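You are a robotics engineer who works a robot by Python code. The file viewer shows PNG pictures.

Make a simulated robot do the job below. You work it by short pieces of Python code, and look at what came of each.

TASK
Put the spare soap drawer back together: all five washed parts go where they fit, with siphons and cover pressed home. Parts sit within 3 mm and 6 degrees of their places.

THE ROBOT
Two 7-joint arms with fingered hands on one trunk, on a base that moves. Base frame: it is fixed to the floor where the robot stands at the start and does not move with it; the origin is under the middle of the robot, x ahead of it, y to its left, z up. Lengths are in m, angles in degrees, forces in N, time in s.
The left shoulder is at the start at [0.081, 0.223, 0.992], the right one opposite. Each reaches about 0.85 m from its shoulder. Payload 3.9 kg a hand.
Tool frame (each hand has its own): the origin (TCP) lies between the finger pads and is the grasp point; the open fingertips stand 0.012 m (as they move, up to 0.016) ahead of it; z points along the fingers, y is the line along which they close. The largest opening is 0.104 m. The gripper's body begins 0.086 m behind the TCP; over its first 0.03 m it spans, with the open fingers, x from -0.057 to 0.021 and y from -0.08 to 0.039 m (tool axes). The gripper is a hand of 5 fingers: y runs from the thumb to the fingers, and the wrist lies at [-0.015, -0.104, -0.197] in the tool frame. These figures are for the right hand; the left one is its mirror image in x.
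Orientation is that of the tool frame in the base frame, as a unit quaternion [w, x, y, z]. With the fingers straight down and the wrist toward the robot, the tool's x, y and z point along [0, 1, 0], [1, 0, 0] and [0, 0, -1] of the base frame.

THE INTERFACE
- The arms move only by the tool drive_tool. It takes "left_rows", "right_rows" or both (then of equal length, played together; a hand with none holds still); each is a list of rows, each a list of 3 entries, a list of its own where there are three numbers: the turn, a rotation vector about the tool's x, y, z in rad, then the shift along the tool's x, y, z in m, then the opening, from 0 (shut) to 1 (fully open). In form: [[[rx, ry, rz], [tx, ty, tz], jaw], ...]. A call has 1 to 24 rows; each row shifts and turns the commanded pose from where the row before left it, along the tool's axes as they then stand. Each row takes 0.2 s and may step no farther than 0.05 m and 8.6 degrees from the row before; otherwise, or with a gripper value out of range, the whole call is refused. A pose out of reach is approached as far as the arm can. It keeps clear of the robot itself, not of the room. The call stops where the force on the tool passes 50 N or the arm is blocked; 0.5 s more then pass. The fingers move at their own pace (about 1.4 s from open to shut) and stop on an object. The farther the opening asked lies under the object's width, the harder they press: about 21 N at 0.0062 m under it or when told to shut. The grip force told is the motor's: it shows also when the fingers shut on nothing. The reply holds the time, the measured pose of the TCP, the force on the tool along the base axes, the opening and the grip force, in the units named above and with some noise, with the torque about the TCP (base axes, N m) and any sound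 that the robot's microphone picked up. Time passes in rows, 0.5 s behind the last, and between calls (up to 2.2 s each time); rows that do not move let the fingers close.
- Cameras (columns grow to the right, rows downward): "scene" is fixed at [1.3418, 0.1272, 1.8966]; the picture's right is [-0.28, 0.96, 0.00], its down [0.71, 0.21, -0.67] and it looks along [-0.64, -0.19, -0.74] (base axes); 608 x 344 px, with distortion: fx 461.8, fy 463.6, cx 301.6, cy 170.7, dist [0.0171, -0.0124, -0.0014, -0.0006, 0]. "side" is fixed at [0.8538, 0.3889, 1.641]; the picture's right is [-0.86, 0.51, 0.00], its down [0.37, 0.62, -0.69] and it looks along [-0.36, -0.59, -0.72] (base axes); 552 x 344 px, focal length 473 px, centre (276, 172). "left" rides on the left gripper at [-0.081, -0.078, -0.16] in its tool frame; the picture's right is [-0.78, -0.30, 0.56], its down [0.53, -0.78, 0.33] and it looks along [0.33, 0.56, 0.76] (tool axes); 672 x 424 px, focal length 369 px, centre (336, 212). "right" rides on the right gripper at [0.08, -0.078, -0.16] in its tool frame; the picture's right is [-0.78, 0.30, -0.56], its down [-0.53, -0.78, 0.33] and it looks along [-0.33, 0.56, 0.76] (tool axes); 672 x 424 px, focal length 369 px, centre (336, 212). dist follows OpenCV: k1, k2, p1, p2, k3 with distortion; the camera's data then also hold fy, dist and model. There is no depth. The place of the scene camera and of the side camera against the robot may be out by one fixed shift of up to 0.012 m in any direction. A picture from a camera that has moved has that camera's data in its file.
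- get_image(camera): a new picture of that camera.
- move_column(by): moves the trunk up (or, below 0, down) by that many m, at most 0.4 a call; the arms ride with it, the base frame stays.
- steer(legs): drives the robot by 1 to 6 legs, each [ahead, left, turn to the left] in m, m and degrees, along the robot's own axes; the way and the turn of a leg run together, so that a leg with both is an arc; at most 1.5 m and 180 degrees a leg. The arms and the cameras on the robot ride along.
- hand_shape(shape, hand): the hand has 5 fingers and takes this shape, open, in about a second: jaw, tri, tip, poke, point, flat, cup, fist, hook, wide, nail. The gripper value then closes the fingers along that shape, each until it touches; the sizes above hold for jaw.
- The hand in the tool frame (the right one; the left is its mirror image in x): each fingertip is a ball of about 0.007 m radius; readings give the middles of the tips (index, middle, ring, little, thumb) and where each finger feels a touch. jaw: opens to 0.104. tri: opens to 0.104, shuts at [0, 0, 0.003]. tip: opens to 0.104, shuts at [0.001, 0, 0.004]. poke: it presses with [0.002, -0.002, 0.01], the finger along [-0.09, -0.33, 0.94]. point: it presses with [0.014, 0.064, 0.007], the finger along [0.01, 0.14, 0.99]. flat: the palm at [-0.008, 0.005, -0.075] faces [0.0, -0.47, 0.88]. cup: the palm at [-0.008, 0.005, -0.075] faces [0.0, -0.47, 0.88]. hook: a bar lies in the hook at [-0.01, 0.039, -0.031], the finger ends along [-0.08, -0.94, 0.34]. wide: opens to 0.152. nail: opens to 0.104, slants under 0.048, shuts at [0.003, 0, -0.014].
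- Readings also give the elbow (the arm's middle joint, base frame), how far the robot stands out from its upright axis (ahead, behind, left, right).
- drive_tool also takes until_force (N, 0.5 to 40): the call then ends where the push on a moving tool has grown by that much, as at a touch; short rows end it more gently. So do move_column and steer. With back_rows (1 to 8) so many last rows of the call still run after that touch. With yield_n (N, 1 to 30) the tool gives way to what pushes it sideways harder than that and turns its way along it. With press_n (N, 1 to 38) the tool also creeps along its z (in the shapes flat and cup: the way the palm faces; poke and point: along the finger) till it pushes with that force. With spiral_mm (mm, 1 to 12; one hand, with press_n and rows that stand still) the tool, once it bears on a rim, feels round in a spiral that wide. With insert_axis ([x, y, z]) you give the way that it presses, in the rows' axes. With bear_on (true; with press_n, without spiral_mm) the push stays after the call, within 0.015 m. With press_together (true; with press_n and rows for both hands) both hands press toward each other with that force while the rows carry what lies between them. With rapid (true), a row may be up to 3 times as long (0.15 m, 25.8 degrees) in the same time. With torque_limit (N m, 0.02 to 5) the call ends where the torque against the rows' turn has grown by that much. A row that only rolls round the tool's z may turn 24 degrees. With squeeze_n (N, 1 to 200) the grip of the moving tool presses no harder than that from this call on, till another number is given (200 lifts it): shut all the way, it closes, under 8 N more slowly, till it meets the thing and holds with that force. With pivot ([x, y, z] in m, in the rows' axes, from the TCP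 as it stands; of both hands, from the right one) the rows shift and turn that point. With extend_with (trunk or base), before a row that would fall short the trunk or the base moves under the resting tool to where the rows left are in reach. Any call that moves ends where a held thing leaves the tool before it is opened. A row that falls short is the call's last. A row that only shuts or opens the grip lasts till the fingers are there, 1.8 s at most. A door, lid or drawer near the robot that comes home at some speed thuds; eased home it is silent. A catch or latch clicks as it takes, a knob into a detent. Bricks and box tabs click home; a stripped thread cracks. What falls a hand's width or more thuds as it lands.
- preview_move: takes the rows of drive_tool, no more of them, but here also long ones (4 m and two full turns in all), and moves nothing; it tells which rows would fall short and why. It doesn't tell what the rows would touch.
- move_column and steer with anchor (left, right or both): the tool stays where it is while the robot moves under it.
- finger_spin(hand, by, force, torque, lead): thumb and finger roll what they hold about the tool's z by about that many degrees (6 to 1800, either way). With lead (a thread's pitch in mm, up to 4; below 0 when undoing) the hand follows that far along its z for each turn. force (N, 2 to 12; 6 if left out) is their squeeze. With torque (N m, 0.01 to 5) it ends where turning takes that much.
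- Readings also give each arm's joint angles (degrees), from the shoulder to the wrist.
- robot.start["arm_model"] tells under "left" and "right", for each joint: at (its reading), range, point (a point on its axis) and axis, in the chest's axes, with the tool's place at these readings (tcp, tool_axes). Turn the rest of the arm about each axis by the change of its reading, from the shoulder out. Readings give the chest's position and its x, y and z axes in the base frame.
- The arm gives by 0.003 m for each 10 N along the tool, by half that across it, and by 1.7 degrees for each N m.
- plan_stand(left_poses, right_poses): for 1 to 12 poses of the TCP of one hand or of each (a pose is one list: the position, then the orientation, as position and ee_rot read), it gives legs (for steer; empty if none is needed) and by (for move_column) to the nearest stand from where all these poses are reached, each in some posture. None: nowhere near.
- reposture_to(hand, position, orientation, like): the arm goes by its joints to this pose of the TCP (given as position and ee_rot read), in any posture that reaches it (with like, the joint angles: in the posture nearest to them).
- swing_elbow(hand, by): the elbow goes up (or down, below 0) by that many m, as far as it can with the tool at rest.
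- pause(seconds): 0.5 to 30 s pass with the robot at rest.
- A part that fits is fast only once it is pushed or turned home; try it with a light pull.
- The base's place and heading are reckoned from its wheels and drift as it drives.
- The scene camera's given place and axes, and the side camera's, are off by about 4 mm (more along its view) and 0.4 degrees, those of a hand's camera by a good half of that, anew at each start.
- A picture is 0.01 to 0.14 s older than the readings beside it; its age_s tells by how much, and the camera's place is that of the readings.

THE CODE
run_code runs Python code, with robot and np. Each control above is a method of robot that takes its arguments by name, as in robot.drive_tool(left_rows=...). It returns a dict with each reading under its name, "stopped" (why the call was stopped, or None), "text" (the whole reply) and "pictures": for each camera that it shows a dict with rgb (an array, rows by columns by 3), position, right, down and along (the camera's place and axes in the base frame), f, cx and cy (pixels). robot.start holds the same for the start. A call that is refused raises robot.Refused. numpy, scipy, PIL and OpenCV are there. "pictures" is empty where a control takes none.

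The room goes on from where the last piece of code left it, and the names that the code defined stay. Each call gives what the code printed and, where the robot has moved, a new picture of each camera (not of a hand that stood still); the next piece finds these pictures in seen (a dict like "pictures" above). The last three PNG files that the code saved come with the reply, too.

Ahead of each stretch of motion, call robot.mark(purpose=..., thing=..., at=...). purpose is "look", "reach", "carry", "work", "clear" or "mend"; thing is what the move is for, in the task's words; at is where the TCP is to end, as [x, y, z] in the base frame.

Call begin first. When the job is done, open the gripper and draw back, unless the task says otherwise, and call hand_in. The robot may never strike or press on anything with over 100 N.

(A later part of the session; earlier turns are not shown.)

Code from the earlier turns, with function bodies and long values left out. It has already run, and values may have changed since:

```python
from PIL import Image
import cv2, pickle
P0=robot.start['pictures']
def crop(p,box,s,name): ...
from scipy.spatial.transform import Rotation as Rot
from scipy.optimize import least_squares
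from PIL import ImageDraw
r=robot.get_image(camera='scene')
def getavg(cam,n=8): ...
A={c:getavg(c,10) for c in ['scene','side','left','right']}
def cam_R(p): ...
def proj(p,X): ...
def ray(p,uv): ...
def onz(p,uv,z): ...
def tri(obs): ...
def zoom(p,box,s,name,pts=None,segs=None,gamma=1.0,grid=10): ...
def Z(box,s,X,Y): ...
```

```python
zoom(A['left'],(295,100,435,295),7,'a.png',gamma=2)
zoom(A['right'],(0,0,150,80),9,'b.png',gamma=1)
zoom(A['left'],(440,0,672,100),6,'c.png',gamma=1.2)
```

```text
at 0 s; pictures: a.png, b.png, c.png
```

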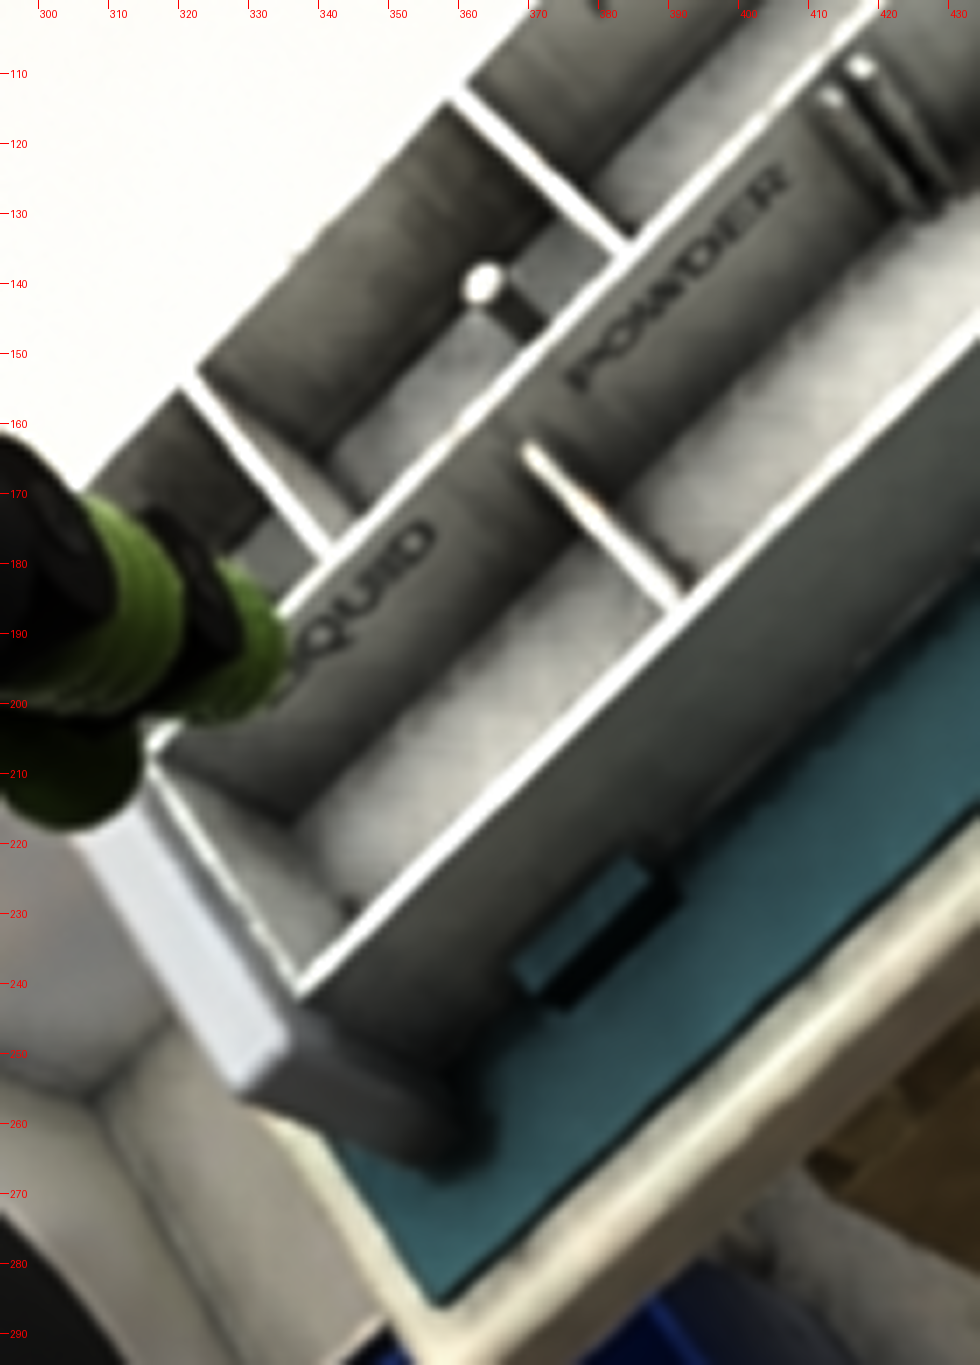

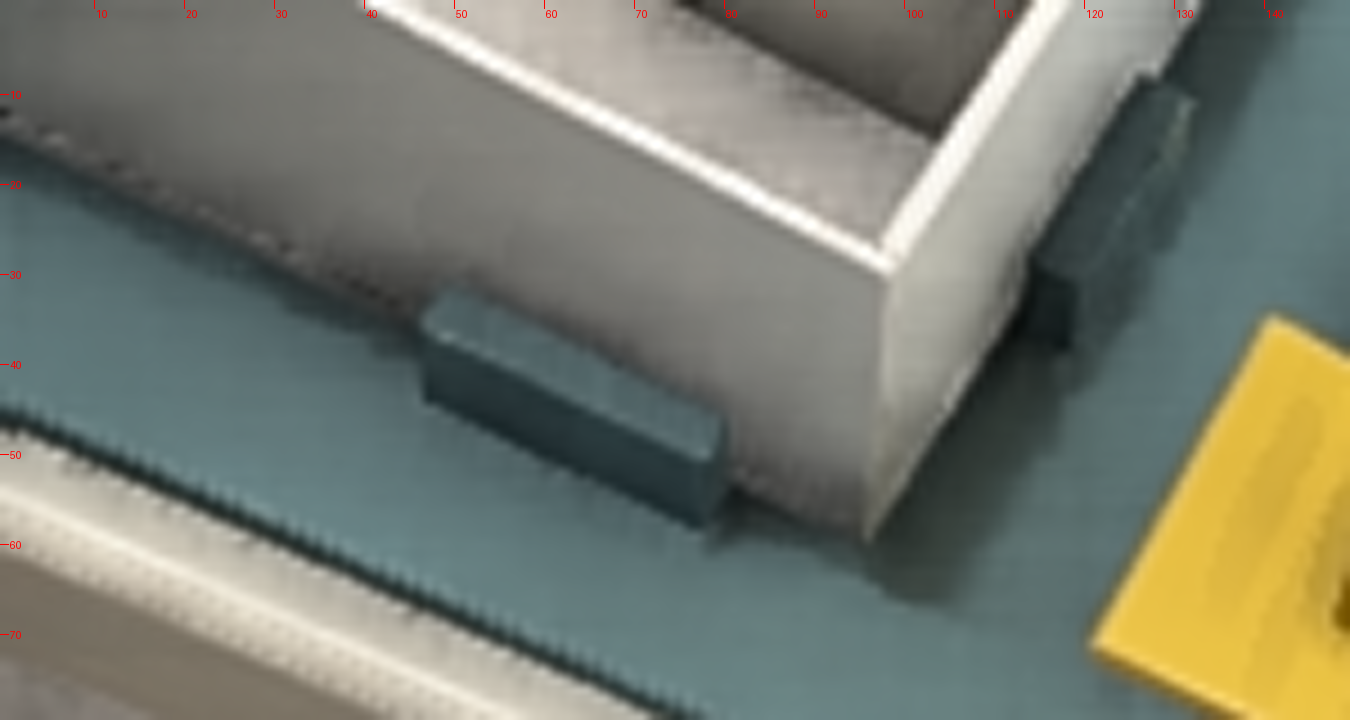

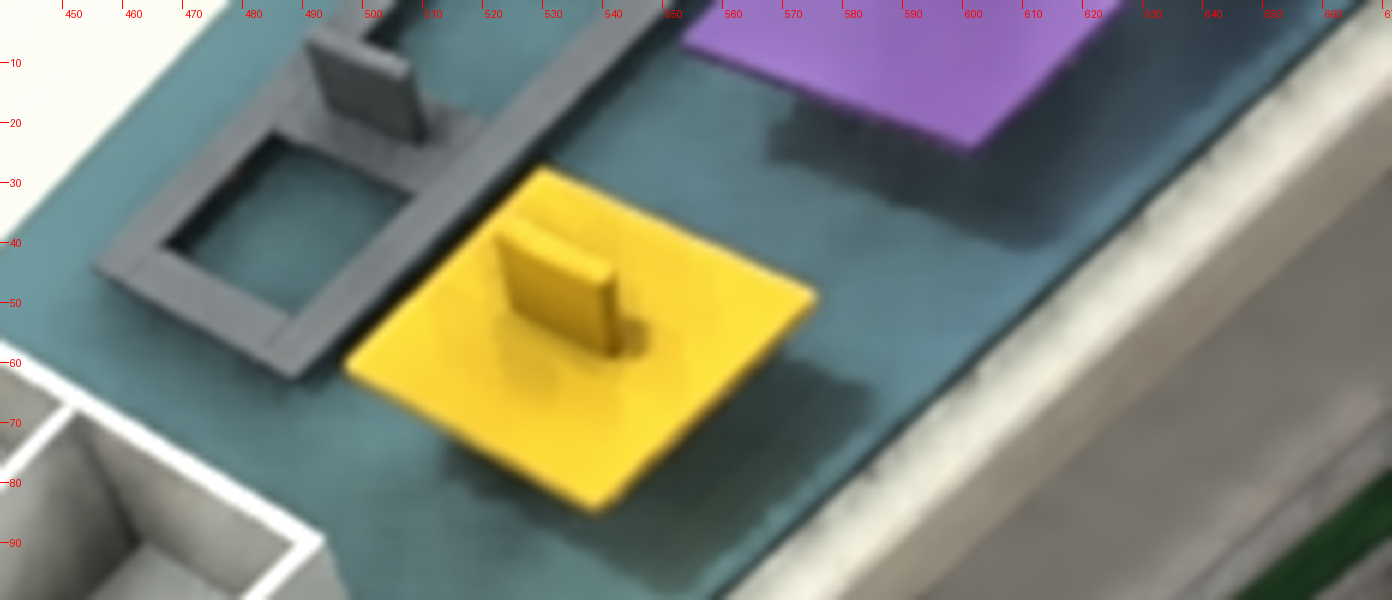

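```python
OBS=[]
def add(cam,box,s,d):
    for k,(X,Y) in d.items(): OBS.append((cam,k,Z(box,s,X,Y)))
add('scene',(170,195),12,dict(mNR=(252,193),mFR=(50,955),pNR=(668,133),pNL=(978,150),pFL=(945,375),pFR=(622,352),yNR=(1118,155),yNL=(1330,165),yFL=(1305,383),yFR=(1088,372),cNR=(680,548),cNL=(1265,575),cFL=(1238,828),cFR=(628,802),uNR=(255,420),uNL=(530,432),uFL=(462,772),uFR=(175,768)))
add('scene',(280,200),12,dict(dNR=(145,178),dMR=(130,415),dFR=(108,677),dM1=(655,445),dF1=(652,707),dM2=(1016,463),dF2=(1027,722),dNL=(1240,225),post1=(755,604),rN1=(425,215),rN2=(461,217),fNR=(1255,143),fNL=(1322,145)))
add('side',(85,160),9,dict(mFR=(37,517),pNR=(940,222),pNL=(1132,402),pFL=(925,543),pFR=(737,353),yNR=(1222,473),yNL=(1360,598),yFL=(1148,752),yFR=(1012,618),cNR=(675,547),cNL=(1022,897),cFL=(778,1073),cFR=(440,703),uNR=(460,228),uNL=(605,368),uFL=(275,568),uFR=(135,422),ubNL=(630,470),vtN=(700,54),vtF=(607,103),vpN=(772,90),vpF=(567,207),
   ptN=(968,292),ptF=(880,340),ytN=(1222,518),ytF=(1130,573),ctN=(795,738),ctF=(685,808),utR=(320,297),utL=(385,362)))
add('side',(175,230),8,dict(dNR=(492,86),dMR=(280,248),dFR=(47,415),dM1=(605,576),dF1=(378,770),dM2=(857,824),post1=(566,764),rN1=(655,266),rN2=(677,287),fNR=(1325,732),fNL=(1372,775),rM1=(472,414),rM2=(493,435)))
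add('right',(110,0),7,dict(mNR=(1342,1262),mFR=(1472,592),yFL=(220,243),yFR=(502,398),yNR=(385,652),yNL=(78,500),pFL=(677,497),pFR=(1040,682),pNR=(968,915),pNL=(580,740),cFL=(413,58),cFR=(1020,412),cNL=(295,270),uFL=(1222,347),uFR=(1449,487),uNR=(1388,772),uNL=(1148,630),ubNL=(1068,738),vtF=(1360,793),vtN=(1343,897),vpF=(1316,790),vpN=(1270,1020),
   ptN=(845,685),ptF=(874,589),ytN=(302,415),ytF=(348,313),ctN=(640,290),ctF=(668,200),utL=(1298,456),utR=(1413,522)))
add('right',(0,0),9,dict(dNR=(887,262),dbNR=(870,540)))
add('left',(380,30),7,dict(dMR=(505,257),dNR=(781,420),dbNR=(865,593),cFL=(528,100),cNL=(762,230),yFL=(822,213),yNL=(1115,385),yNR=(1375,133),ytN=(1132,105),ytF=(1008,53)))
add('left',(440,0),6,dict(yFR=(543,165),pFL=(680,40),pNL=(970,148),ctF=(312,33),ctN=(407,68)))
add('left',(295,100),7,dict(dM1=(627,252),dF1=(453,88),dM2=(335,558),dF2=(184,374),dNL=(299,990),post1=(483,283),rM2=(830,96),rM1=(860,66),fNL=(240,1098),fNR=(290,1040)))
def corr(p,d):
    q=dict(p); R=Rot.from_rotvec(d[3:6]).as_matrix()
    q['position']=np.array(p['position'])+d[:3]
    for k in ['right','down','along']: q[k]=R@np.array(p[k])
    return q
cams=['scene','side','left','right']
names=sorted({k for _,k,_ in OBS})
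X0=np.array([tri([(A[c],uv) for c,kk,uv in OBS if kk==k])[0] for k in names])
sig={'scene':(0.008,0.007),'side':(0.008,0.007),'left':(0.002,0.004),'right':(0.002,0.004)}
def res(v):
    D=v[:24].reshape(4,6); X=v[24:].reshape(-1,3); out=[]
    C={c:corr(A[c],D[i]) for i,c in enumerate(cams)}
    for c in cams:
        o=[(names.index(k),uv) for cc,k,uv in OBS if cc==c]
        out+=list(((proj(C[c],X[[i for i,_ in o]])-np.array([u for _,u in o]))/0.4).ravel())
    for i,c in enumerate(cams): out+=list(D[i,:3]/sig[c][0])+list(D[i,3:]/sig[c][1])
    # level tops
    for grp in [['dNR','dMR','dFR','dM1','dF1','dM2','dF2','dNL'],['mNR','mFR'],['cNR','cNL','cFL','cFR'],['uNR','uNL','uFL','uFR']]:
        z=X[[names.index(k) for k in grp],2]; out+=list((z-z.mean())/0.0005)
    return np.array(out)
s=least_squares(res,np.r_[np.zeros(24),X0.ravel()],loss='soft_l1')
D=s.x[:24].reshape(4,6); XP=dict(zip(names,s.x[24:].reshape(-1,3)))
C={c:corr(A[c],D[i]) for i,c in enumerate(cams)}
np.set_printoptions(precision=4,suppress=True,linewidth=150)
print(D)
for k in names: print(k,XP[k],[ (c[:2],np.round(proj(C[c],XP[k])[0]-uv,1).tolist()) for c,kk,uv in OBS if kk==k])
```

```text
[[-0.0028  0.0039 -0.0039  0.007  -0.006  -0.004 ]
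 [ 0.0027 -0.0001 -0.0025  0.0104  0.0017 -0.0008]
 [ 0.0009  0.0007 -0.0004  0.0008  0.      0.0014]
 [-0.0009 -0.001   0.0008 -0.002   0.0021  0.0001]]
cFL [ 0.7833 -0.0967  0.8718] [('sc', [-0.1, 0.2]), ('si', [0.0, 0.1]), ('ri', [-0.2, -0.0]), ('le', [0.2, -0.1])]
cFR [ 0.8118 -0.2207  0.8718] [('sc', [0.2, -0.0]), ('si', [-0.3, -0.0]), ('ri', [-0.1, 0.1])]
cNL [ 0.7224 -0.1101  0.8716] [('sc', [0.0, 0.1]), ('si', [0.2, -0.2]), ('ri', [-0.0, 0.0]), ('le', [-0.1, -0.1])]
cNR [ 0.7512 -0.2345  0.8718] [('sc', [-0.1, 0.2]), ('si', [0.1, -0.0])]
ctF [ 0.7763 -0.151   0.8923] [('si', [1.0, 0.2]), ('ri', [1.1, -0.1]), ('le', [-0.0, 0.1])]
ctN [ 0.7514 -0.1573  0.8924] [('si', [-0.1, -0.1]), ('ri', [0.1, -0.1]), ('le', [0.1, 0.1])]
dF1 [0.7503 0.0516 0.9131] [('sc', [0.2, -0.3]), ('si', [-0.2, -0.0]), ('le', [-0.0, -0.0])]
dF2 [0.7336 0.1249 0.9133] [('sc', [-0.0, -0.0]), ('le', [-0.0, -0.0])]
dFR [ 0.7752 -0.057   0.9133] [('sc', [-0.2, 0.1]), ('si', [0.1, 0.1])]
dM1 [0.6902 0.0378 0.9134] [('sc', [0.1, 0.1]), ('si', [-0.1, -0.0]), ('le', [0.1, 0.1])]
dM2 [0.673  0.1109 0.9131] [('sc', [-0.2, -0.1]), ('si', [-0.0, -0.1]), ('le', [-0.2, 0.0])]
dMR [ 0.7141 -0.0699  0.9136] [('sc', [0.2, 0.3]), ('si', [-0.2, -0.0]), ('le', [0.2, 0.2])]
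dNL [0.5997 0.1471 0.9133] [('sc', [0.1, 0.0]), ('le', [0.1, -0.0])]
dNR [ 0.6528 -0.0848  0.9131] [('sc', [0.2, -0.1]), ('si', [-0.2, 0.0]), ('ri', [-0.1, -0.2]), ('le', [0.3, -0.0])]
dbNR [ 0.6521 -0.0862  0.8635] [('ri', [-0.2, 0.4]), ('le', [-0.2, -0.4])]
fNL [0.5821 0.1592 0.9236] [('sc', [-0.5, 0.1]), ('si', [0.3, 0.0]), ('le', [-0.0, -0.1])]
fNR [0.5856 0.1466 0.9243] [('sc', [0.2, 0.0]), ('si', [-0.3, -0.1]), ('le', [-0.0, 0.1])]
mFR [ 0.8729 -0.3255  0.8619] [('sc', [0.1, -0.1]), ('si', [-0.1, 0.0]), ('ri', [0.0, 0.1])]
mNR [ 0.6822 -0.3692  0.8619] [('sc', [-0.1, -0.0]), ('ri', [-0.0, -0.0])]
pFL [ 0.7087 -0.1862  0.8989] [('sc', [0.1, -0.2]), ('si', [-0.4, -0.0]), ('ri', [-0.2, 0.2]), ('le', [-0.1, -0.1])]
pFR [ 0.7239 -0.2549  0.902 ] [('sc', [0.0, -0.3]), ('si', [-0.3, 0.1]), ('ri', [-0.1, 0.1])]
pNL [ 0.6519 -0.1992  0.8984] [('sc', [0.1, 0.7]), ('si', [-0.0, -0.0]), ('ri', [-0.4, 0.0]), ('le', [0.1, -0.3])]
pNR [ 0.6674 -0.2674  0.9023] [('sc', [-0.1, 0.1]), ('si', [0.2, 0.0]), ('ri', [0.1, -0.0])]
post1 [0.7149 0.0657 0.9027] [('sc', [0.1, -0.1]), ('si', [0.0, 0.1]), ('le', [0.1, -0.1])]
ptF [ 0.6984 -0.2235  0.9228] [('si', [0.2, 0.1]), ('ri', [0.1, -0.0])]
ptN [ 0.6767 -0.2288  0.922 ] [('si', [-0.5, -0.2]), ('ri', [-0.3, 0.1])]
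rM1 [ 0.6956 -0.0118  0.9104] [('si', [0.1, 0.1]), ('le', [0.0, -0.1])]
rM2 [ 0.6941 -0.005   0.9105] [('si', [0.1, 0.1]), ('le', [0.0, -0.1])]
rN1 [ 0.643  -0.0248  0.9095] [('sc', [-0.1, -0.1]), ('si', [-0.0, 0.1])]
rN2 [ 0.6417 -0.0171  0.9102] [('sc', [-0.1, -0.2]), ('si', [-0.0, 0.1])]
uFL [ 0.8318 -0.2467  0.9036] [('sc', [-0.6, 0.1]), ('si', [0.1, 0.2]), ('ri', [-0.2, 0.1])]
uFR [ 0.8458 -0.3026  0.9033] [('sc', [-0.1, -0.2]), ('si', [-0.0, 0.1]), ('ri', [-0.0, -0.1])]
uNL [ 0.7509 -0.2654  0.9034] [('sc', [-0.2, 0.1]), ('si', [-0.3, -0.3]), ('ri', [-0.6, 0.1])]
uNR [ 0.7636 -0.3218  0.9031] [('sc', [0.3, 0.1]), ('si', [0.3, -0.1]), ('ri', [0.6, -0.2])]
ubNL [ 0.7511 -0.2661  0.8652] [('si', [0.1, 0.1]), ('ri', [0.1, -0.0])]
utL [ 0.7943 -0.2708  0.9256] [('si', [-0.0, -0.0]), ('ri', [-0.0, 0.0])]
utR [ 0.8007 -0.2967  0.9259] [('si', [-0.2, -0.2]), ('ri', [-0.2, 0.0])]
vpF [ 0.741  -0.3098  0.908 ] [('si', [0.3, 0.3]), ('ri', [0.3, -0.0])]
vpN [ 0.6861 -0.3236  0.9063] [('si', [-0.1, -0.1]), ('ri', [-0.1, 0.0])]
vtF [ 0.7252 -0.3139  0.9304] [('si', [0.4, 0.3]), ('ri', [0.3, -0.0])]
vtN [ 0.7013 -0.3203  0.9294] [('si', [-0.1, -0.0]), ('ri', [-0.0, 0.0])]
yFL [ 0.6911 -0.1105  0.9018] [('sc', [-0.1, -0.2]), ('si', [-0.4, -0.4]), ('ri', [0.1, 0.1]), ('le', [-0.3, 0.3])]
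yFR [ 0.7011 -0.156   0.9017] [('sc', [0.1, -0.3]), ('si', [-0.3, -0.1]), ('ri', [0.2, -0.1]), ('le', [-0.0, 0.3])]
yNL [ 0.6334 -0.1233  0.8995] [('sc', [-0.2, 0.2]), ('si', [0.2, 0.1]), ('ri', [-0.2, 0.1]), ('le', [-0.0, -0.3])]
yNR [ 0.6437 -0.1689  0.8995] [('sc', [0.1, 0.2]), ('si', [0.3, 0.2]), ('ri', [0.1, -0.3]), ('le', [0.3, 0.0])]
ytF [ 0.6775 -0.1374  0.9226] [('si', [0.9, -0.1]), ('ri', [0.3, 0.2]), ('le', [-0.4, -0.0])]
ytN [ 0.6555 -0.1429  0.9221] [('si', [-0.1, -0.5]), ('ri', [0.2, -0.1]), ('le', [-0.0, 0.4])]
at 0 s; pictures: none, as the robot has not moved
```

```python
def ang(a,b): d=XP[b]-XP[a]; return np.degrees(np.arctan2(d[1],d[0]))
for a,b in [('dNR','dFR'),('dNR','dNL'),('dMR','dM2'),('dFR','dF2'),('mNR','mFR'),('cNL','cFL'),('cNR','cNL'),('cFR','cFL'),('pNL','pFL'),('pNR','pNL'),('yNL','yFL'),('yNR','yNL'),('uNL','uFL'),('uNR','uFR'),('vpN','vpF')]: print(a,b,round(ang(a,b),2),round(1000*np.linalg.norm(XP[a]-XP[b]),1))
TH=np.radians(12.85); O=XP['dNR'].copy(); O[2]=0
RD=Rot.from_rotvec([0,0,TH]).as_matrix()
toD=lambda X:(np.asarray(X)-O)@RD*1000
frD=lambda U:np.asarray(U,float)/1000@RD.T+O
for k in names: print(k,np.round(toD(XP[k]),1))
S=C['scene']
print('post2',toD(onz(S,Z((280,200),12,1141,675),0.9027)))
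print('dML',toD(onz(S,Z((280,200),12,1260,475),0.9133)),'dFL',toD(onz(S,Z((280,200),12,1278,737),0.9133)))
print('ytube bottom front',toD(onz(S,Z((170,195),12,1208,432),0.862)))
print('low wall',toD(tri([(S,Z((280,200),12,822,250)),(C['side'],Z((175,230),8,936,541))])[0]))
print('floor',toD(tri([(C['left'],Z((380,30),7,585,420)),(S,Z((280,200),12,150,535))])[0]))
for nm,xy in [('NR',(498,203)),('MR',(292,360)),('M1',(613,680)),('lowwall',(940,610))]:
    print(nm,[np.round(toD(onz(C['side'],Z((175,230),8,*xy),z)),1) for z in (0.865,0.87,0.875,0.88)])
```

```text
dNR dFR 12.77 125.5
dNR dNL 102.9 237.8
dMR dM2 102.79 185.3
dFR dF2 102.86 186.7
mNR mFR 12.89 195.7
cNL cFL 12.47 62.4
cNR cNL 103.04 127.6
cFR cFL 102.93 127.3
pNL pFL 12.89 58.3
pNR pNL 102.81 70.1
yNL yFL 12.5 59.2
yNR yNL 102.76 46.7
uNL uFL 12.99 83.1
uNR uFR 13.17 84.5
vpN vpF 14.08 56.7
cFL [124.6 -40.6 871.8]
cFR [ 124.8 -167.9  871.8]
cNL [ 62.3 -40.2 871.6]
cNR [  62.7 -167.8  871.8]
ctF [105.7 -92.  892.3]
ctN [ 80.  -92.6 892.4]
dF1 [125.4 111.2 913.1]
dF2 [125.5 186.5 913.3]
dFR [125.5  -0.2 913.3]
dM1 [ 63.7 111.2 913.4]
dM2 [ 63.3 186.3 913.1]
dMR [ 63.1   0.9 913.6]
dNL [ -0.2 237.8 913.3]
dNR [  0.    0.  913.1]
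dbNR [ -1.   -1.2 863.5]
fNL [-14.7 253.6 923.6]
fNR [-14.1 240.6 924.3]
mFR [ 161.1 -283.7  861.9]
mNR [ -34.6 -283.8  861.9]
pFL [  32.  -111.3  898.9]
pFR [  31.5 -181.7  902. ]
pNL [ -26.3 -111.4  898.4]
pNR [ -26.3 -181.3  902.3]
post1 [ 94.  132.8 902.7]
ptF [  13.6 -145.4  922.8]
ptN [  -8.7 -145.7  922. ]
rM1 [ 57.9  61.6 910.4]
rM2 [ 58.   68.6 910.5]
rN1 [  3.8  60.7 909.5]
rN2 [  4.2  68.5 910.2]
uFL [ 138.5 -197.7  903.6]
uFR [ 139.7 -255.3  903.3]
uNL [  55.4 -197.9  903.4]
uNR [  55.3 -255.7  903.1]
ubNL [  55.5 -198.6  865.2]
utL [  96.6 -212.9  925.6]
utR [  97.1 -239.5  925.9]
vpF [  36. -239.  908.]
vpN [ -20.7 -240.2  906.3]
vtF [  19.7 -239.5  930.4]
vtN [  -5.1 -240.4  929.4]
yFL [ 31.7 -33.6 901.8]
yFR [ 31.3 -80.2 901.7]
yNL [-27.5 -33.2 899.5]
yNR [-27.6 -80.  899.5]
ytF [ 12.4 -56.8 922.6]
ytN [-10.3 -57.3 922.1]
post2 [106.811  211.7246 902.7   ]
dML [ 63.7904 237.5174 913.3   ] dFL [126.2203 236.9231 913.3   ]
ytube bottom front [ 19.1896 -57.3041 862.    ]
low wall [  1.8113 148.2227 899.5015]
floor [ 62.3621   2.9975 868.7101]
NR [array([  0.8,  -0.4, 865. ]), array([  2.8,   2.3, 870. ]), array([  4.7,   5. , 875. ]), array([  6.7,   7.7, 880. ])]
MR [array([ 63.8,  -0.7, 865. ]), array([ 65.3,   2. , 870. ]), array([ 66.9,   4.7, 875. ]), array([ 68.4,   7.4, 880. ])]
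M1 [array([ 63. , 110.7, 865. ]), array([ 64.5, 112.7, 870. ]), array([ 66.1, 114.7, 875. ]), array([ 67.6, 116.6, 880. ])]
lowwall [array([ -0.7, 148.4, 865. ]), array([  1.3, 150.2, 870. ]), array([  3.3, 151.9, 875. ]), array([  5.3, 153.6, 880. ])]
at 0 s; pictures: none, as the robot has not moved
```

```python
def Rtool(phi_deg):
    # tool z down, tool y at heading phi
    a=np.radians(phi_deg); y=np.array([np.cos(a),np.sin(a),0]); z=np.array([0,0,-1.]); return np.c_[np.cross(y,z),y,z]
def quat(R): q=Rot.from_matrix(R).as_quat(); return [float(q[3]),float(q[0]),float(q[1]),float(q[2])]
def Rq(q): return Rot.from_quat([q[1],q[2],q[3],q[0]]).as_matrix()
H=np.degrees(TH)
T=dict(cup=((97,-226.5,917),H),div=((7.5,-240,921),H+90),pur=((2.5,-145.5,914),H+90),yel=((1,-57,914),H+90),cov=((93,-92.3,884),H+90),
       cupP=((31.5,194,921),H+90),divP=((31.5,65,926),H+90),purP=((94,148.8,918),H+90),yelP=((94,212,918),H+90),covP=((94,186.4,930),H+90),hi=((94,212,990),H+90),hi2=((97,-226.5,990),H))
poses=[list(map(float,frD(p)))+quat(Rtool(a)) for p,a in T.values()]
print(robot.plan_stand(right_poses=poses))
zoom(A['left'],(325,200,375,250),16,'a.png',gamma=1)
zoom(A['right'],(250,40,330,170),10,'b.png',gamma=0.6)
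```

```text
{'stopped': None, 'text': 'legs: [[0.225, 0.0, 0.0], [0.0, 0.0, 15.0]]\nby: 0.0', 'legs': [[0.225, 0.0, 0.0], [0.0, 0.0, 15.0]], 'by': 0.0, 'pictures': {}}
at 0 s; pictures: scene, side, a.png, b.png
```

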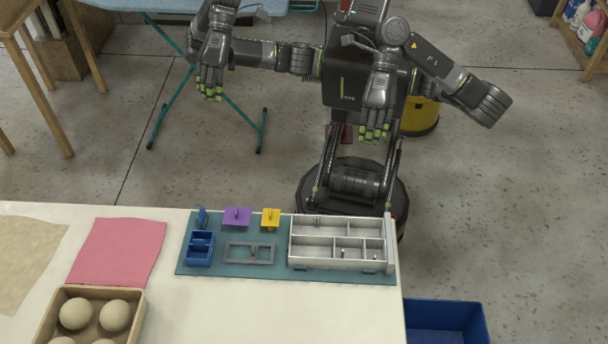

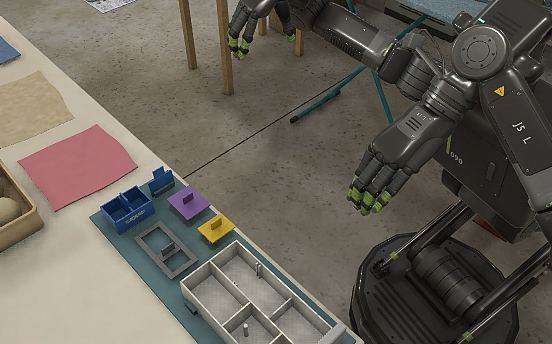

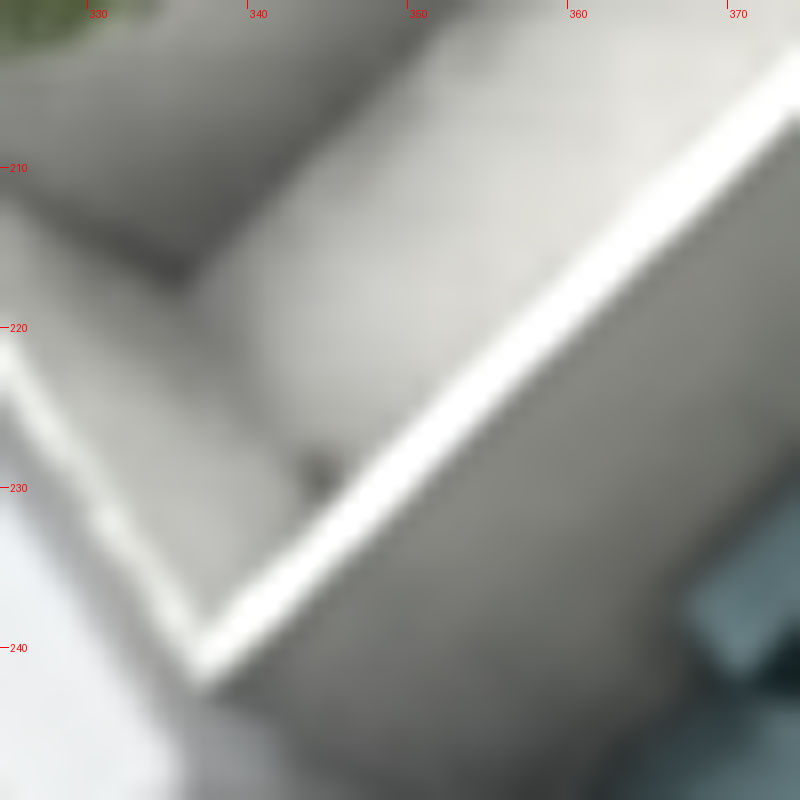

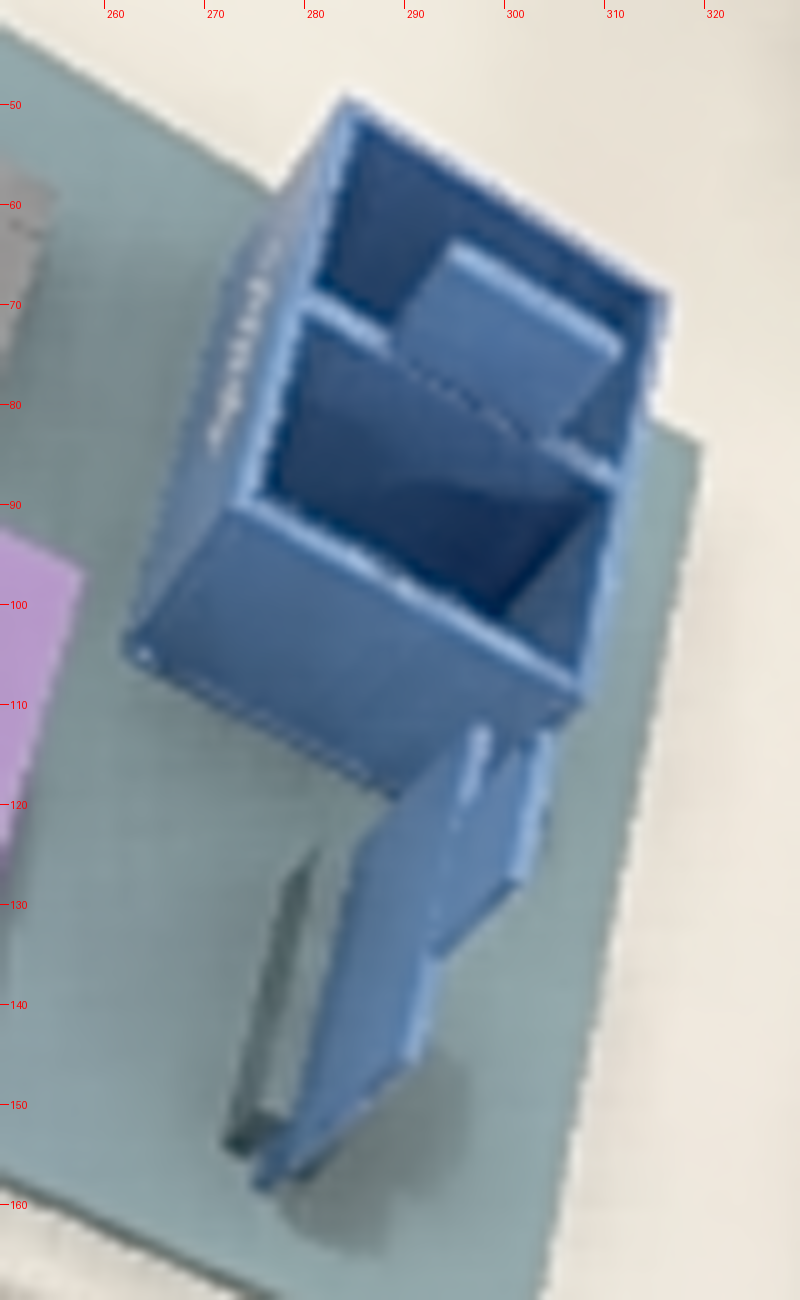

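```python
AM=robot.start['arm_model']
def fk(hand,q):
    m=AM[hand]; R=np.eye(3); t=np.zeros(3); pts=[]
    for i in range(7):
        ax=np.array(m['axis'][i]); ax=ax/np.linalg.norm(ax); p=np.array(m['point'][i])
        pts.append(R@p+t)
        Ri=Rot.from_rotvec(ax*np.radians(q[i]-m['at'][i])).as_matrix()
        t=R@(p-Ri@p)+t; R=R@Ri
    return R@np.array(m['tcp'])+t, R@np.array(m['tool_axes']).T, pts
CH0=np.array(robot.start['chest position']); CA0=np.array(robot.start['chest axes']).T
def ik(hand,pos,R,q0,chest):
    cp,cR=chest; p=cR.T@(pos-cp); Rr=cR.T@R
    rg=np.array(AM[hand]['range']); mid=rg.mean(1); hw=(rg[:,1]-rg[:,0])/2
    def f(q):
        a,b,_=fk(hand,q)
        return np.r_[(a-p)*1000,Rot.from_matrix(b@Rr.T).as_rotvec()*300,0.5*((q-mid)/hw)**3,(q-q0)*0.002]
    s=least_squares(f,np.clip(q0,rg[:,0]+.1,rg[:,1]-.1),bounds=(rg[:,0],rg[:,1]))
    e=f(s.x); return s.x,np.linalg.norm(e[:6]),np.min(np.minimum(s.x-rg[:,0],rg[:,1]-s.x))
def chest_at(x,y,h,dz=0):
    Rz=Rot.from_rotvec([0,0,np.radians(h)]).as_matrix(); return Rz@CH0+np.array([x,y,dz]),Rz@CA0
q0=np.array(AM['right']['at'])
for st in [(0.225,0,15,0),(0.22,0.05,13,0),(0.2,0.0,13,0),(0.22,0.0,13,0.08),(0.22,0.03,13,0.12)]:
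    print(st)
    for k,(p,a) in T.items():
        q,e,m=ik('right',frD(p),Rtool(a),q0,chest_at(*st))
        print('  ',k,np.round(q),round(e,1),round(m))
```

```text
(0.225, 0, 15, 0)
   cup [ 103.   87.  -65.  113.  -99.   79. -151.] 0.0 21
   div [  68.   57.    6.  127.  -56.  115. -172.] 225.4 0
   pur [  71.   50.   -1.  130.  -61.  115. -172.] 160.5 0
   yel [  74.   41.   -9.  131.  -68.  115. -172.] 108.2 0
   cov [  74.   41.  -15.  124.  -78.  115. -172.] 188.1 0
   cupP [  94.   23.  -51.  116.  -90.   90. -172.] 46.9 0
   divP [  80.   25.  -21.  123.  -83.  115. -172.] 74.7 0
   purP [  97.   30.  -55.  114.  -90.   86. -172.] 96.4 0
   yelP [ 105.   25.  -67.  109.  -90.   76. -172.] 81.0 0
   covP [ 100.   26.  -59.  110.  -90.   83. -172.] 86.5 0
   hi [ 101.   16.  -47.  102.  -90.   95. -172.] 80.5 0
   hi2 [ 118.   81.  -67.  106.  -95.   91. -153.] 0.0 19
(0.22, 0.05, 13, 0)
   cup [ 101.   87.  -64.  107.  -96.   77. -160.] 0.0 12
   div [  67.   58.    7.  126.  -54.  115. -172.] 260.2 0
   pur [  70.   52.    1.  129.  -58.  115. -172.] 192.2 0
   yel [  73.   44.   -6.  131.  -64.  115. -172.] 135.0 0
   cov [  74.   43.  -13.  124.  -75.  115. -172.] 213.2 0
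   cupP [  86.   20.  -38.  119.  -90.  102. -172.] 58.2 0
   divP [  79.   29.  -19.  125.  -78.  115. -172.] 91.3 0
   purP [  88.   27.  -40.  116.  -90.  100. -172.] 110.7 0
   yelP [ 100.   27.  -60.  113.  -90.   82. -172.] 92.9 0
   covP [  94.   25.  -48.  113.  -90.   93. -172.] 99.0 0
   hi [  96.   15.  -37.  105.  -90.  105. -172.] 88.4 0
   hi2 [ 116.   81.  -66.  100.  -94.   89. -162.] 0.0 10
(0.2, 0.0, 13, 0)
   cup [ 108.   80.  -72.  107. -100.   78. -153.] 0.0 19
   div [  71.   54.   -0.  124.  -60.  115. -172.] 241.3 0
   pur [  74.   47.   -6.  127.  -65.  115. -172.] 178.9 0
   yel [  76.   38.  -13.  127.  -71.  115. -172.] 128.7 0
   cov [  77.   38.  -19.  121.  -81.  115. -172.] 207.9 0
   cupP [  98.   23.  -57.  113.  -90.   85. -172.] 67.4 0
   divP [  81.   23.  -24.  120.  -85.  115. -172.] 97.5 0
   purP [ 104.   31.  -65.  112.  -90.   78. -172.] 115.5 0
   yelP [ 109.   24.  -73.  106.  -90.   70. -172.] 99.7 0
   covP [ 105.   26.  -66.  108.  -90.   77. -172.] 105.9 0
   hi [ 104.   16.  -52.  100.  -90.   90. -172.] 101.7 0
   hi2 [ 120.   75.  -73.  100.  -96.   88. -155.] 0.0 17
(0.22, 0.0, 13, 0.08)
   cup [  94.   86.  -71.  115. -106.   66. -148.] 0.0 24
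   div [  62.   54.    1.  134.  -66.  115. -172.] 251.2 0
   pur [  64.   46.   -6.  137.  -71.  115. -172.] 190.3 0
   yel [  66.   37.  -14.  137.  -78.  115. -172.] 141.1 0
   cov [ 144.   51. -147.  129. -111.   23. -172.] 175.4 0
   cupP [ 114.   31.  -92.  120.  -90.   53. -172.] 54.6 0
   divP [ 155.   34. -147.  135.  -92.   10. -172.] 99.0 0
   purP [ 132.   32. -118.  119.  -90.   31. -172.] 96.5 0
   yelP [ 121.   26. -103.  112.  -90.   42. -172.] 81.2 0
   covP [ 121.   30. -101.  114.  -90.   45. -172.] 88.7 0
   hi [ 107.   24.  -73.  108.  -90.   70. -172.] 87.5 0
   hi2 [ 105.   83.  -69.  111. -100.   78. -151.] 0.0 21
(0.22, 0.03, 13, 0.12)
   cup [  85.   90.  -71.  113. -106.   57. -152.] 0.0 20
   div [  56.   55.    1.  138.  -70.  115. -172.] 281.4 0
   pur [  59.   48.   -6.  141.  -74.  115. -172.] 219.4 0
   yel [  60.   40.  -13.  141.  -81.  115. -172.] 168.1 0
   cov [ 137.   55. -147.  127. -119.   23. -172.] 179.2 0
   cupP [ 133.   30. -123.  125.  -90.   26. -172.] 53.5 0
   divP [ 149.   39. -147.  135. -100.   14. -172.] 94.1 0
   purP [ 145.   22. -147.  121.  -92.    2. -172.] 88.5 0
   yelP [ 133.   24. -127.  116.  -90.   20. -172.] 77.0 0
   covP [ 138.   26. -131.  119.  -90.   17. -172.] 85.0 0
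   hi [ 114.   31.  -88.  115.  -90.   57. -172.] 88.6 0
   hi2 [  96.   88.  -67.  111. -100.   69. -155.] 0.0 17
at 0 s; pictures: none, as the robot has not moved
```

```python
qf=q0.copy(); qf[4]+=180; qf[5]*=-1; qf[6]+=180
print(fk('right',qf)[0],fk('right',q0)[0])
for st in [(0.225,0,15,0),(0.2,0.0,13,0),(0.2,0.05,13,0),(0.2,0.0,0,0),(0.2,0.03,13,0.08)]:
    print('right flipped',st)
    for k,(p,a) in T.items():
        q,e,m=ik('right',frD(p),Rtool(a),qf,chest_at(*st))
        el=chest_at(*st)[1]@fk('right',q)[2][3]+chest_at(*st)[0]
        print('  ',k,np.round(q),round(e,1),round(m),el)
ql=np.array(AM['left']['at'])
for st in [(0.24,-0.15,13,0),(0.22,-0.1,0,0)]:
    print('left',st)
    for k,(p,a) in T.items():
        q,e,m=ik('left',frD(p),Rtool(a if a<50 else a-180),ql,chest_at(*st))
        print('  ',k,np.round(q),round(e,1),round(m))
```

```text
[ 0.3486 -0.3303  0.2217] [ 0.3487 -0.3302  0.2217]
right flipped (0.225, 0, 15, 0)
   cup [101.  87. -63. 113.  81. -79.  29.] 0.0 31 [ 0.4817 -0.4991  0.9999]
   div [ 104.   86.  -66.   92.  129. -103.  -69.] 0.0 12 [ 0.4845 -0.498   1.0005]
   pur [100.  83. -63. 108. 129. -92. -55.] 0.0 23 [ 0.4994 -0.4915  0.9979]
   yel [ 99.  74. -61. 116. 125. -84. -40.] 0.0 28 [ 0.5434 -0.4667  0.9933]
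   cov [ 99.  66. -66.  95. 120. -88. -54.] 0.0 27 [ 0.5811 -0.4371  0.9858]
   cupP [106.  31. -68. 109. 104. -74.  -8.] 0.0 35 [ 0.6798 -0.2689  1.0068]
   divP [103.  52. -63. 114. 115. -80. -23.] 0.0 30 [ 0.632  -0.3786  0.9982]
   purP [104.  35. -67.  98. 108. -78. -23.] 0.0 37 [ 0.6751 -0.2873  0.9994]
   yelP [105.  25. -69.  94. 104. -76. -18.] 0.0 39 [ 0.6861 -0.2333  1.0042]
   covP [106.  29. -68.  95. 106. -78. -19.] 0.0 37 [ 0.6828 -0.2536  1.0092]
   hi [113.  22. -67.  87. 109. -82. -18.] 0.0 33 [ 0.683  -0.2199  1.0483]
   hi2 [116.  80. -65. 106.  85. -91.  27.] 0.0 24 [ 0.5104 -0.4853  1.0156]
right flipped (0.2, 0.0, 13, 0)
   cup [104.  80. -67. 107.  80. -79.  27.] 0.0 36 [ 0.4758 -0.4921  1.0007]
   div [ 109.   79.  -73.   85.  127. -104.  -71.] 0.0 11 [ 0.4799 -0.4898  1.0057]
   pur [103.  76. -66. 101. 127. -93. -57.] 0.0 22 [ 0.493  -0.4829  0.9983]
   yel [101.  68. -63. 110. 123. -86. -43.] 0.0 29 [ 0.5308 -0.4573  0.9933]
   cov [101.  59. -68.  87. 119. -89. -58.] 0.0 26 [ 0.5688 -0.4224  0.9879]
   cupP [105.  28. -68. 102. 105. -76. -14.] 0.0 39 [ 0.6494 -0.2669  1.0054]
   divP [104.  48. -65. 107. 115. -81. -27.] 0.0 34 [ 0.6079 -0.3711  0.9992]
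   purP [104.  30. -68.  90. 108. -80. -28.] 0.0 35 [ 0.6469 -0.2785  1.0007]
   yelP [105.  21. -69.  86. 104. -78. -24.] 0.0 37 [ 0.6554 -0.2265  1.0052]
   covP [106.  24. -68.  87. 107. -79. -25.] 0.0 36 [ 0.6529 -0.2461  1.0104]
   hi [113.  18. -67.  79. 110. -83. -24.] 0.0 32 [ 0.6515 -0.2126  1.0501]
   hi2 [118.  74. -69. 100.  83. -89.  25.] 0.0 26 [ 0.4975 -0.4785  1.0242]
right flipped (0.2, 0.05, 13, 0)
   cup [101.  84. -64. 102.  83. -77.  18.] 0.0 38 [ 0.4516 -0.453   0.999 ]
   div [ 112.   80.  -75.   78.  126. -109.  -79.] 0.0 6 [ 0.4707 -0.4443  1.0075]
   pur [104.  81. -68.  97. 128. -98. -64.] 0.0 17 [ 0.4705 -0.4447  0.9998]
   yel [101.  75. -64. 108. 126. -89. -50.] 0.0 26 [ 0.499  -0.4293  0.9958]
   cov [101.  64. -70.  85. 122. -92. -64.] 0.0 23 [ 0.5483 -0.3926  0.9919]
   cupP [104.  37. -67. 108. 108. -77. -17.] 0.0 36 [ 0.636  -0.2634  1.0012]
   divP [103.  56. -64. 108. 119. -83. -33.] 0.0 32 [ 0.5812 -0.3584  0.9977]
   purP [104.  38. -67.  95. 111. -81. -31.] 0.0 34 [ 0.633  -0.2715  0.9982]
   yelP [104.  29. -68.  92. 107. -79. -25.] 0.0 36 [ 0.6483 -0.2226  1.0011]
   covP [106.  33. -67.  92. 110. -80. -27.] 0.0 35 [ 0.6433 -0.241   1.0068]
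   hi [113.  26. -66.  85. 112. -84. -24.] 0.0 31 [ 0.6472 -0.2083  1.0448]
   hi2 [115.  78. -66.  96.  85. -89.  16.] 0.0 26 [ 0.4784 -0.4399  1.0166]
right flipped (0.2, 0.0, 0, 0)
   cup [109.  58. -74.  97.  78. -76.  27.] 0.0 39 [ 0.4691 -0.4906  1.0123]
   div [ 111.   57.  -77.   75.  127. -102.  -74.] 0.0 13 [ 0.4733 -0.4869  1.0208]
   pur [106.  54. -70.  91. 125. -93. -59.] 0.0 22 [ 0.4867 -0.4778  1.0045]
   yel [103.  47. -67.  99. 121. -87. -46.] 0.0 28 [ 0.5184 -0.4489  0.9969]
   cov [103.  37. -71.  73. 117. -91. -62.] 0.0 24 [ 0.5543 -0.4038  0.9935]
   cupP [107.  10. -70.  89. 107. -76. -23.] 0.0 33 [ 0.6057 -0.2623  1.014 ]
   divP [105.  28. -67.  94. 114. -82. -33.] 0.0 33 [ 0.5782 -0.3604  1.0049]
   purP [106.  10. -70.  74. 109. -81. -37.] 0.0 33 [ 0.6058 -0.2632  1.0112]
   yelP [108.   2. -71.  69. 107. -78. -34.] 0.0 25 [ 0.6076 -0.2132  1.0192]
   covP [108.   5. -70.  71. 109. -80. -35.] 0.0 28 [ 0.6073 -0.232   1.0232]
   hi [116.  -1. -69.  62. 112. -83. -34.] 0.0 22 [ 0.5997 -0.1979  1.0654]
   hi2 [119.  54. -75.  91.  84. -83.  24.] 0.0 32 [ 0.4792 -0.4779  1.0493]
right flipped (0.2, 0.03, 13, 0.08)
   cup [ 90.  86. -68. 108.  77. -64.  24.] 0.0 36 [ 0.4424 -0.4766  1.0705]
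   div [ 94.  83. -70.  85. 125. -97. -83.] 0.0 18 [ 0.4573 -0.4707  1.0692]
   pur [ 89.  82. -65. 102. 124. -86. -69.] 0.0 29 [ 0.4628 -0.4682  1.0637]
   yel [ 87.  75. -63. 112. 119. -79. -53.] 0.0 32 [ 0.4959 -0.4504  1.0514]
   cov [ 88.  63. -65.  88. 116. -84. -66.] 0.0 31 [ 0.5474 -0.4104  1.0343]
   cupP [ 95.  35. -70. 110.  98. -71. -17.] 0.0 34 [ 0.6367 -0.2757  1.0357]
   divP [ 92.  55. -65. 112. 110. -75. -34.] 0.0 32 [ 0.5813 -0.3755  1.0389]
   purP [ 94.  37. -68.  97. 103. -75. -32.] 0.0 40 [ 0.633  -0.2847  1.0326]
   yelP [ 96.  28. -70.  94.  99. -73. -26.] 0.0 42 [ 0.6478 -0.2342  1.0339]
   covP [ 96.  31. -69.  95. 102. -74. -28.] 0.0 41 [ 0.6438 -0.2542  1.0402]
   hi [104.  26. -68.  90. 105. -78. -25.] 0.0 37 [ 0.6518 -0.2256  1.0777]
   hi2 [101.  83. -65. 105.  81. -76.  22.] 0.0 39 [ 0.4586 -0.4702  1.0781]
left (0.24, -0.15, 13, 0)
   cup [125. -23. -90.  61.  73. -86.  84.] 15.8 0
   div [114. -14. -78.  69.  99. -66.  -7.] 0.0 9
   pur [109.   3. -74.  90.  96. -69.  -2.] 0.0 26
   yel [106.  17. -71. 103.  98. -72.  -3.] 0.0 40
   cov [103.   8. -72.  79.  98. -72. -20.] 0.0 31
   cupP [102.  54. -63. 107. 117. -83. -33.] 0.0 32
   divP [104.  35. -66. 106. 108. -78. -17.] 0.0 37
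   purP [103.  42. -66.  93. 113. -84. -35.] 0.0 31
   yelP [103.  49. -66.  92. 116. -87. -43.] 0.0 28
   covP [105.  46. -66.  92. 116. -86. -39.] 0.0 29
   hi [113.  46. -67.  85. 121. -93. -41.] 0.0 22
   hi2 [135. -23. -90.  55.  83. -86.  79.] 21.4 0
left (0.22, -0.1, 0, 0)
   cup [123. -21. -92.  52.  72. -91.  84.] 0.0 2
   div [112.  -6. -77.  70.  93. -67.   0.] 0.0 17
   pur [109.  10. -74.  92.  91. -70.   6.] 0.0 33
   yel [107.  25. -71. 107.  94. -72.   6.] 0.0 37
   cov [102.  18. -71.  84.  93. -72. -12.] 0.0 41
   cupP [100.  67. -60. 117. 116. -80. -24.] 0.0 27
   divP [105.  45. -65. 112. 105. -76.  -7.] 0.0 32
   purP [102.  55. -64. 103. 111. -81. -26.] 0.0 34
   yelP [101.  63. -63. 103. 116. -83. -34.] 0.0 32
   covP [103.  59. -63. 102. 115. -83. -30.] 0.0 32
   hi [112.  60. -65.  96. 120. -91. -31.] 0.0 24
   hi2 [131. -23. -90.  43.  78. -93.  76.] 2.0 0
at 0 s; pictures: none, as the robot has not moved
```

```python
LOG=[]
def show(r,hands=('right',)):
    global ST
    ST=r; LOG.append({k:v for k,v in r.items() if k!='pictures'})
    print('t',r.get('time_s'),'stopped',r['stopped'])
    for h in hands:
        print(h,'pos',np.round(toD(r[h+'_position']),1),'F',r[h+'_ft_force'],'M',r[h+'_ft_torque'],'w',r[h+'_width'],'grip',r[h+'_finger_force'],'q',r[h+'_joint angles'])
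robot.mark(purpose='reach',thing='liquid cup',at=[float(x) for x in frD((97,-229,917))])
r=robot.steer(legs=[[0.215,-0.035,13.0]])
print(r['text']); show(r,('left','right'))
```

```text
time_s: 2.5
left_position: [0.6501, 0.1545, 1.1043]
left_ee_rot: [-0.002, 0.621, 0.784, 0.0]
left_ft_force: [-0.7, 0.0, 0.2]
left_ft_torque: [0.0, -0.01, 0.0]
left_width: 0.1037
left_finger_force: 0.2
left_shape: jaw
left_fingertips: [[-0.006, 0.0585, 0.003], [0.0117, 0.0591, 0.0038], [0.0278, 0.0606, -0.0001], [0.0436, 0.057, -0.019], [0.0005, -0.0591, 0.0015]]
left_joint angles: [131.7, 22.7, -61.9, 99.8, 84.6, -115.3, 73.6]
left_elbow: [0.4827, 0.3964, 1.1436]
right_position: [0.7212, -0.2331, 1.1264]
right_ee_rot: [-0.002, 0.62, 0.785, -0.001]
right_ft_force: [0.2, 0.8, 0.0]
right_ft_torque: [0.01, 0.0, 0.01]
right_width: 0.1037
right_finger_force: 0.1
right_shape: jaw
right_fingertips: [[0.0064, 0.0583, 0.0025], [-0.0105, 0.0595, 0.0041], [-0.028, 0.0592, 0.0006], [-0.0427, 0.0567, -0.0194], [0.0001, -0.0586, 0.0029]]
right_joint angles: [133.1, 60.6, -57.7, 100.1, -89.8, 115.3, -141.6]
right_elbow: [0.5572, -0.4463, 1.0857]
trunk travel left (down, up): [-0.125, 0.266]
robot x, y, heading: [0.2179, -0.0082, 13.3]
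stands out: [0.534, 0.439, 0.404, 0.578]
chest position: [0.26, -0.0016, 1.0015]
chest axes: [[0.9421, 0.223, -0.2503], [-0.23, 0.9732, 0.0013], [0.2439, 0.0564, 0.9682]]
t 2.5 stopped None
left pos [  50.6  233.9 1104.3] F [-0.7, 0.0, 0.2] M [0.0, -0.01, 0.0] w 0.1037 grip 0.2 q [131.7, 22.7, -61.9, 99.8, 84.6, -115.3, 73.6]
right pos [  33.7 -159.8 1126.4] F [0.2, 0.8, 0.0] M [0.01, 0.0, 0.01] w 0.1037 grip 0.1 q [133.1, 60.6, -57.7, 100.1, -89.8, 115.3, -141.6]
at 2 s; pictures: scene, right, left, side
```

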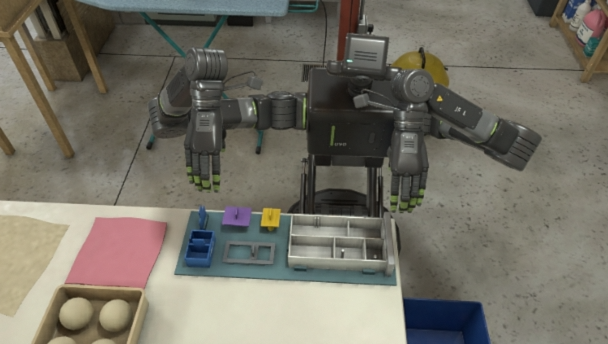

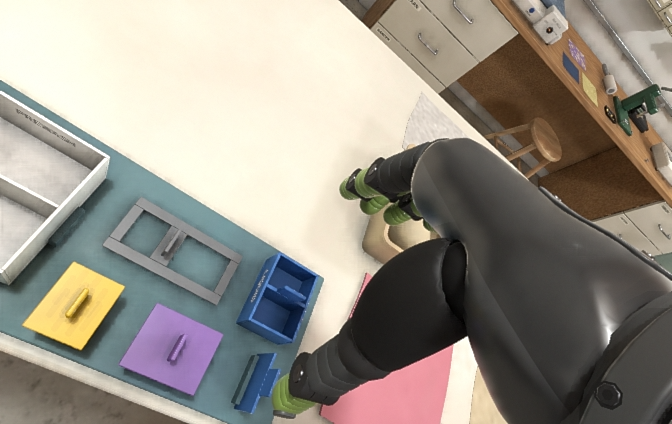

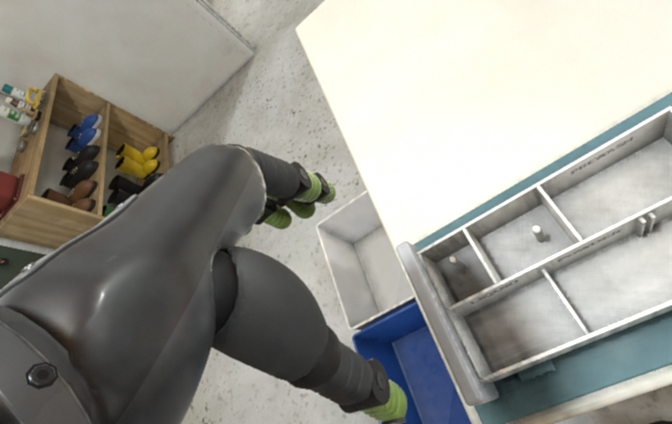

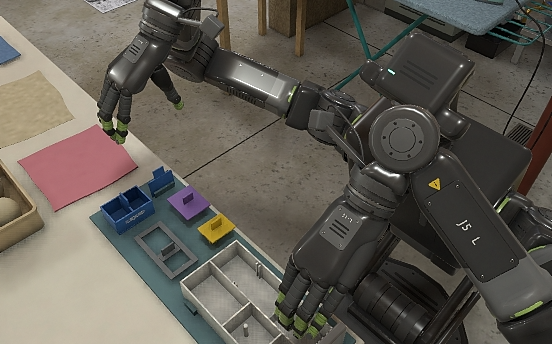

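```python
B={c:getavg(c,10) for c in ['left','right']}
zoom(B['right'],(0,140,200,370),6,'a.png',gamma=1.1)
zoom(B['right'],(170,230,340,424),8,'b.png',gamma=0.7)
zoom(B['left'],(390,160,600,410),6,'c.png',gamma=1.3)
```

```text
at 2 s; pictures: a.png, b.png, c.png
```

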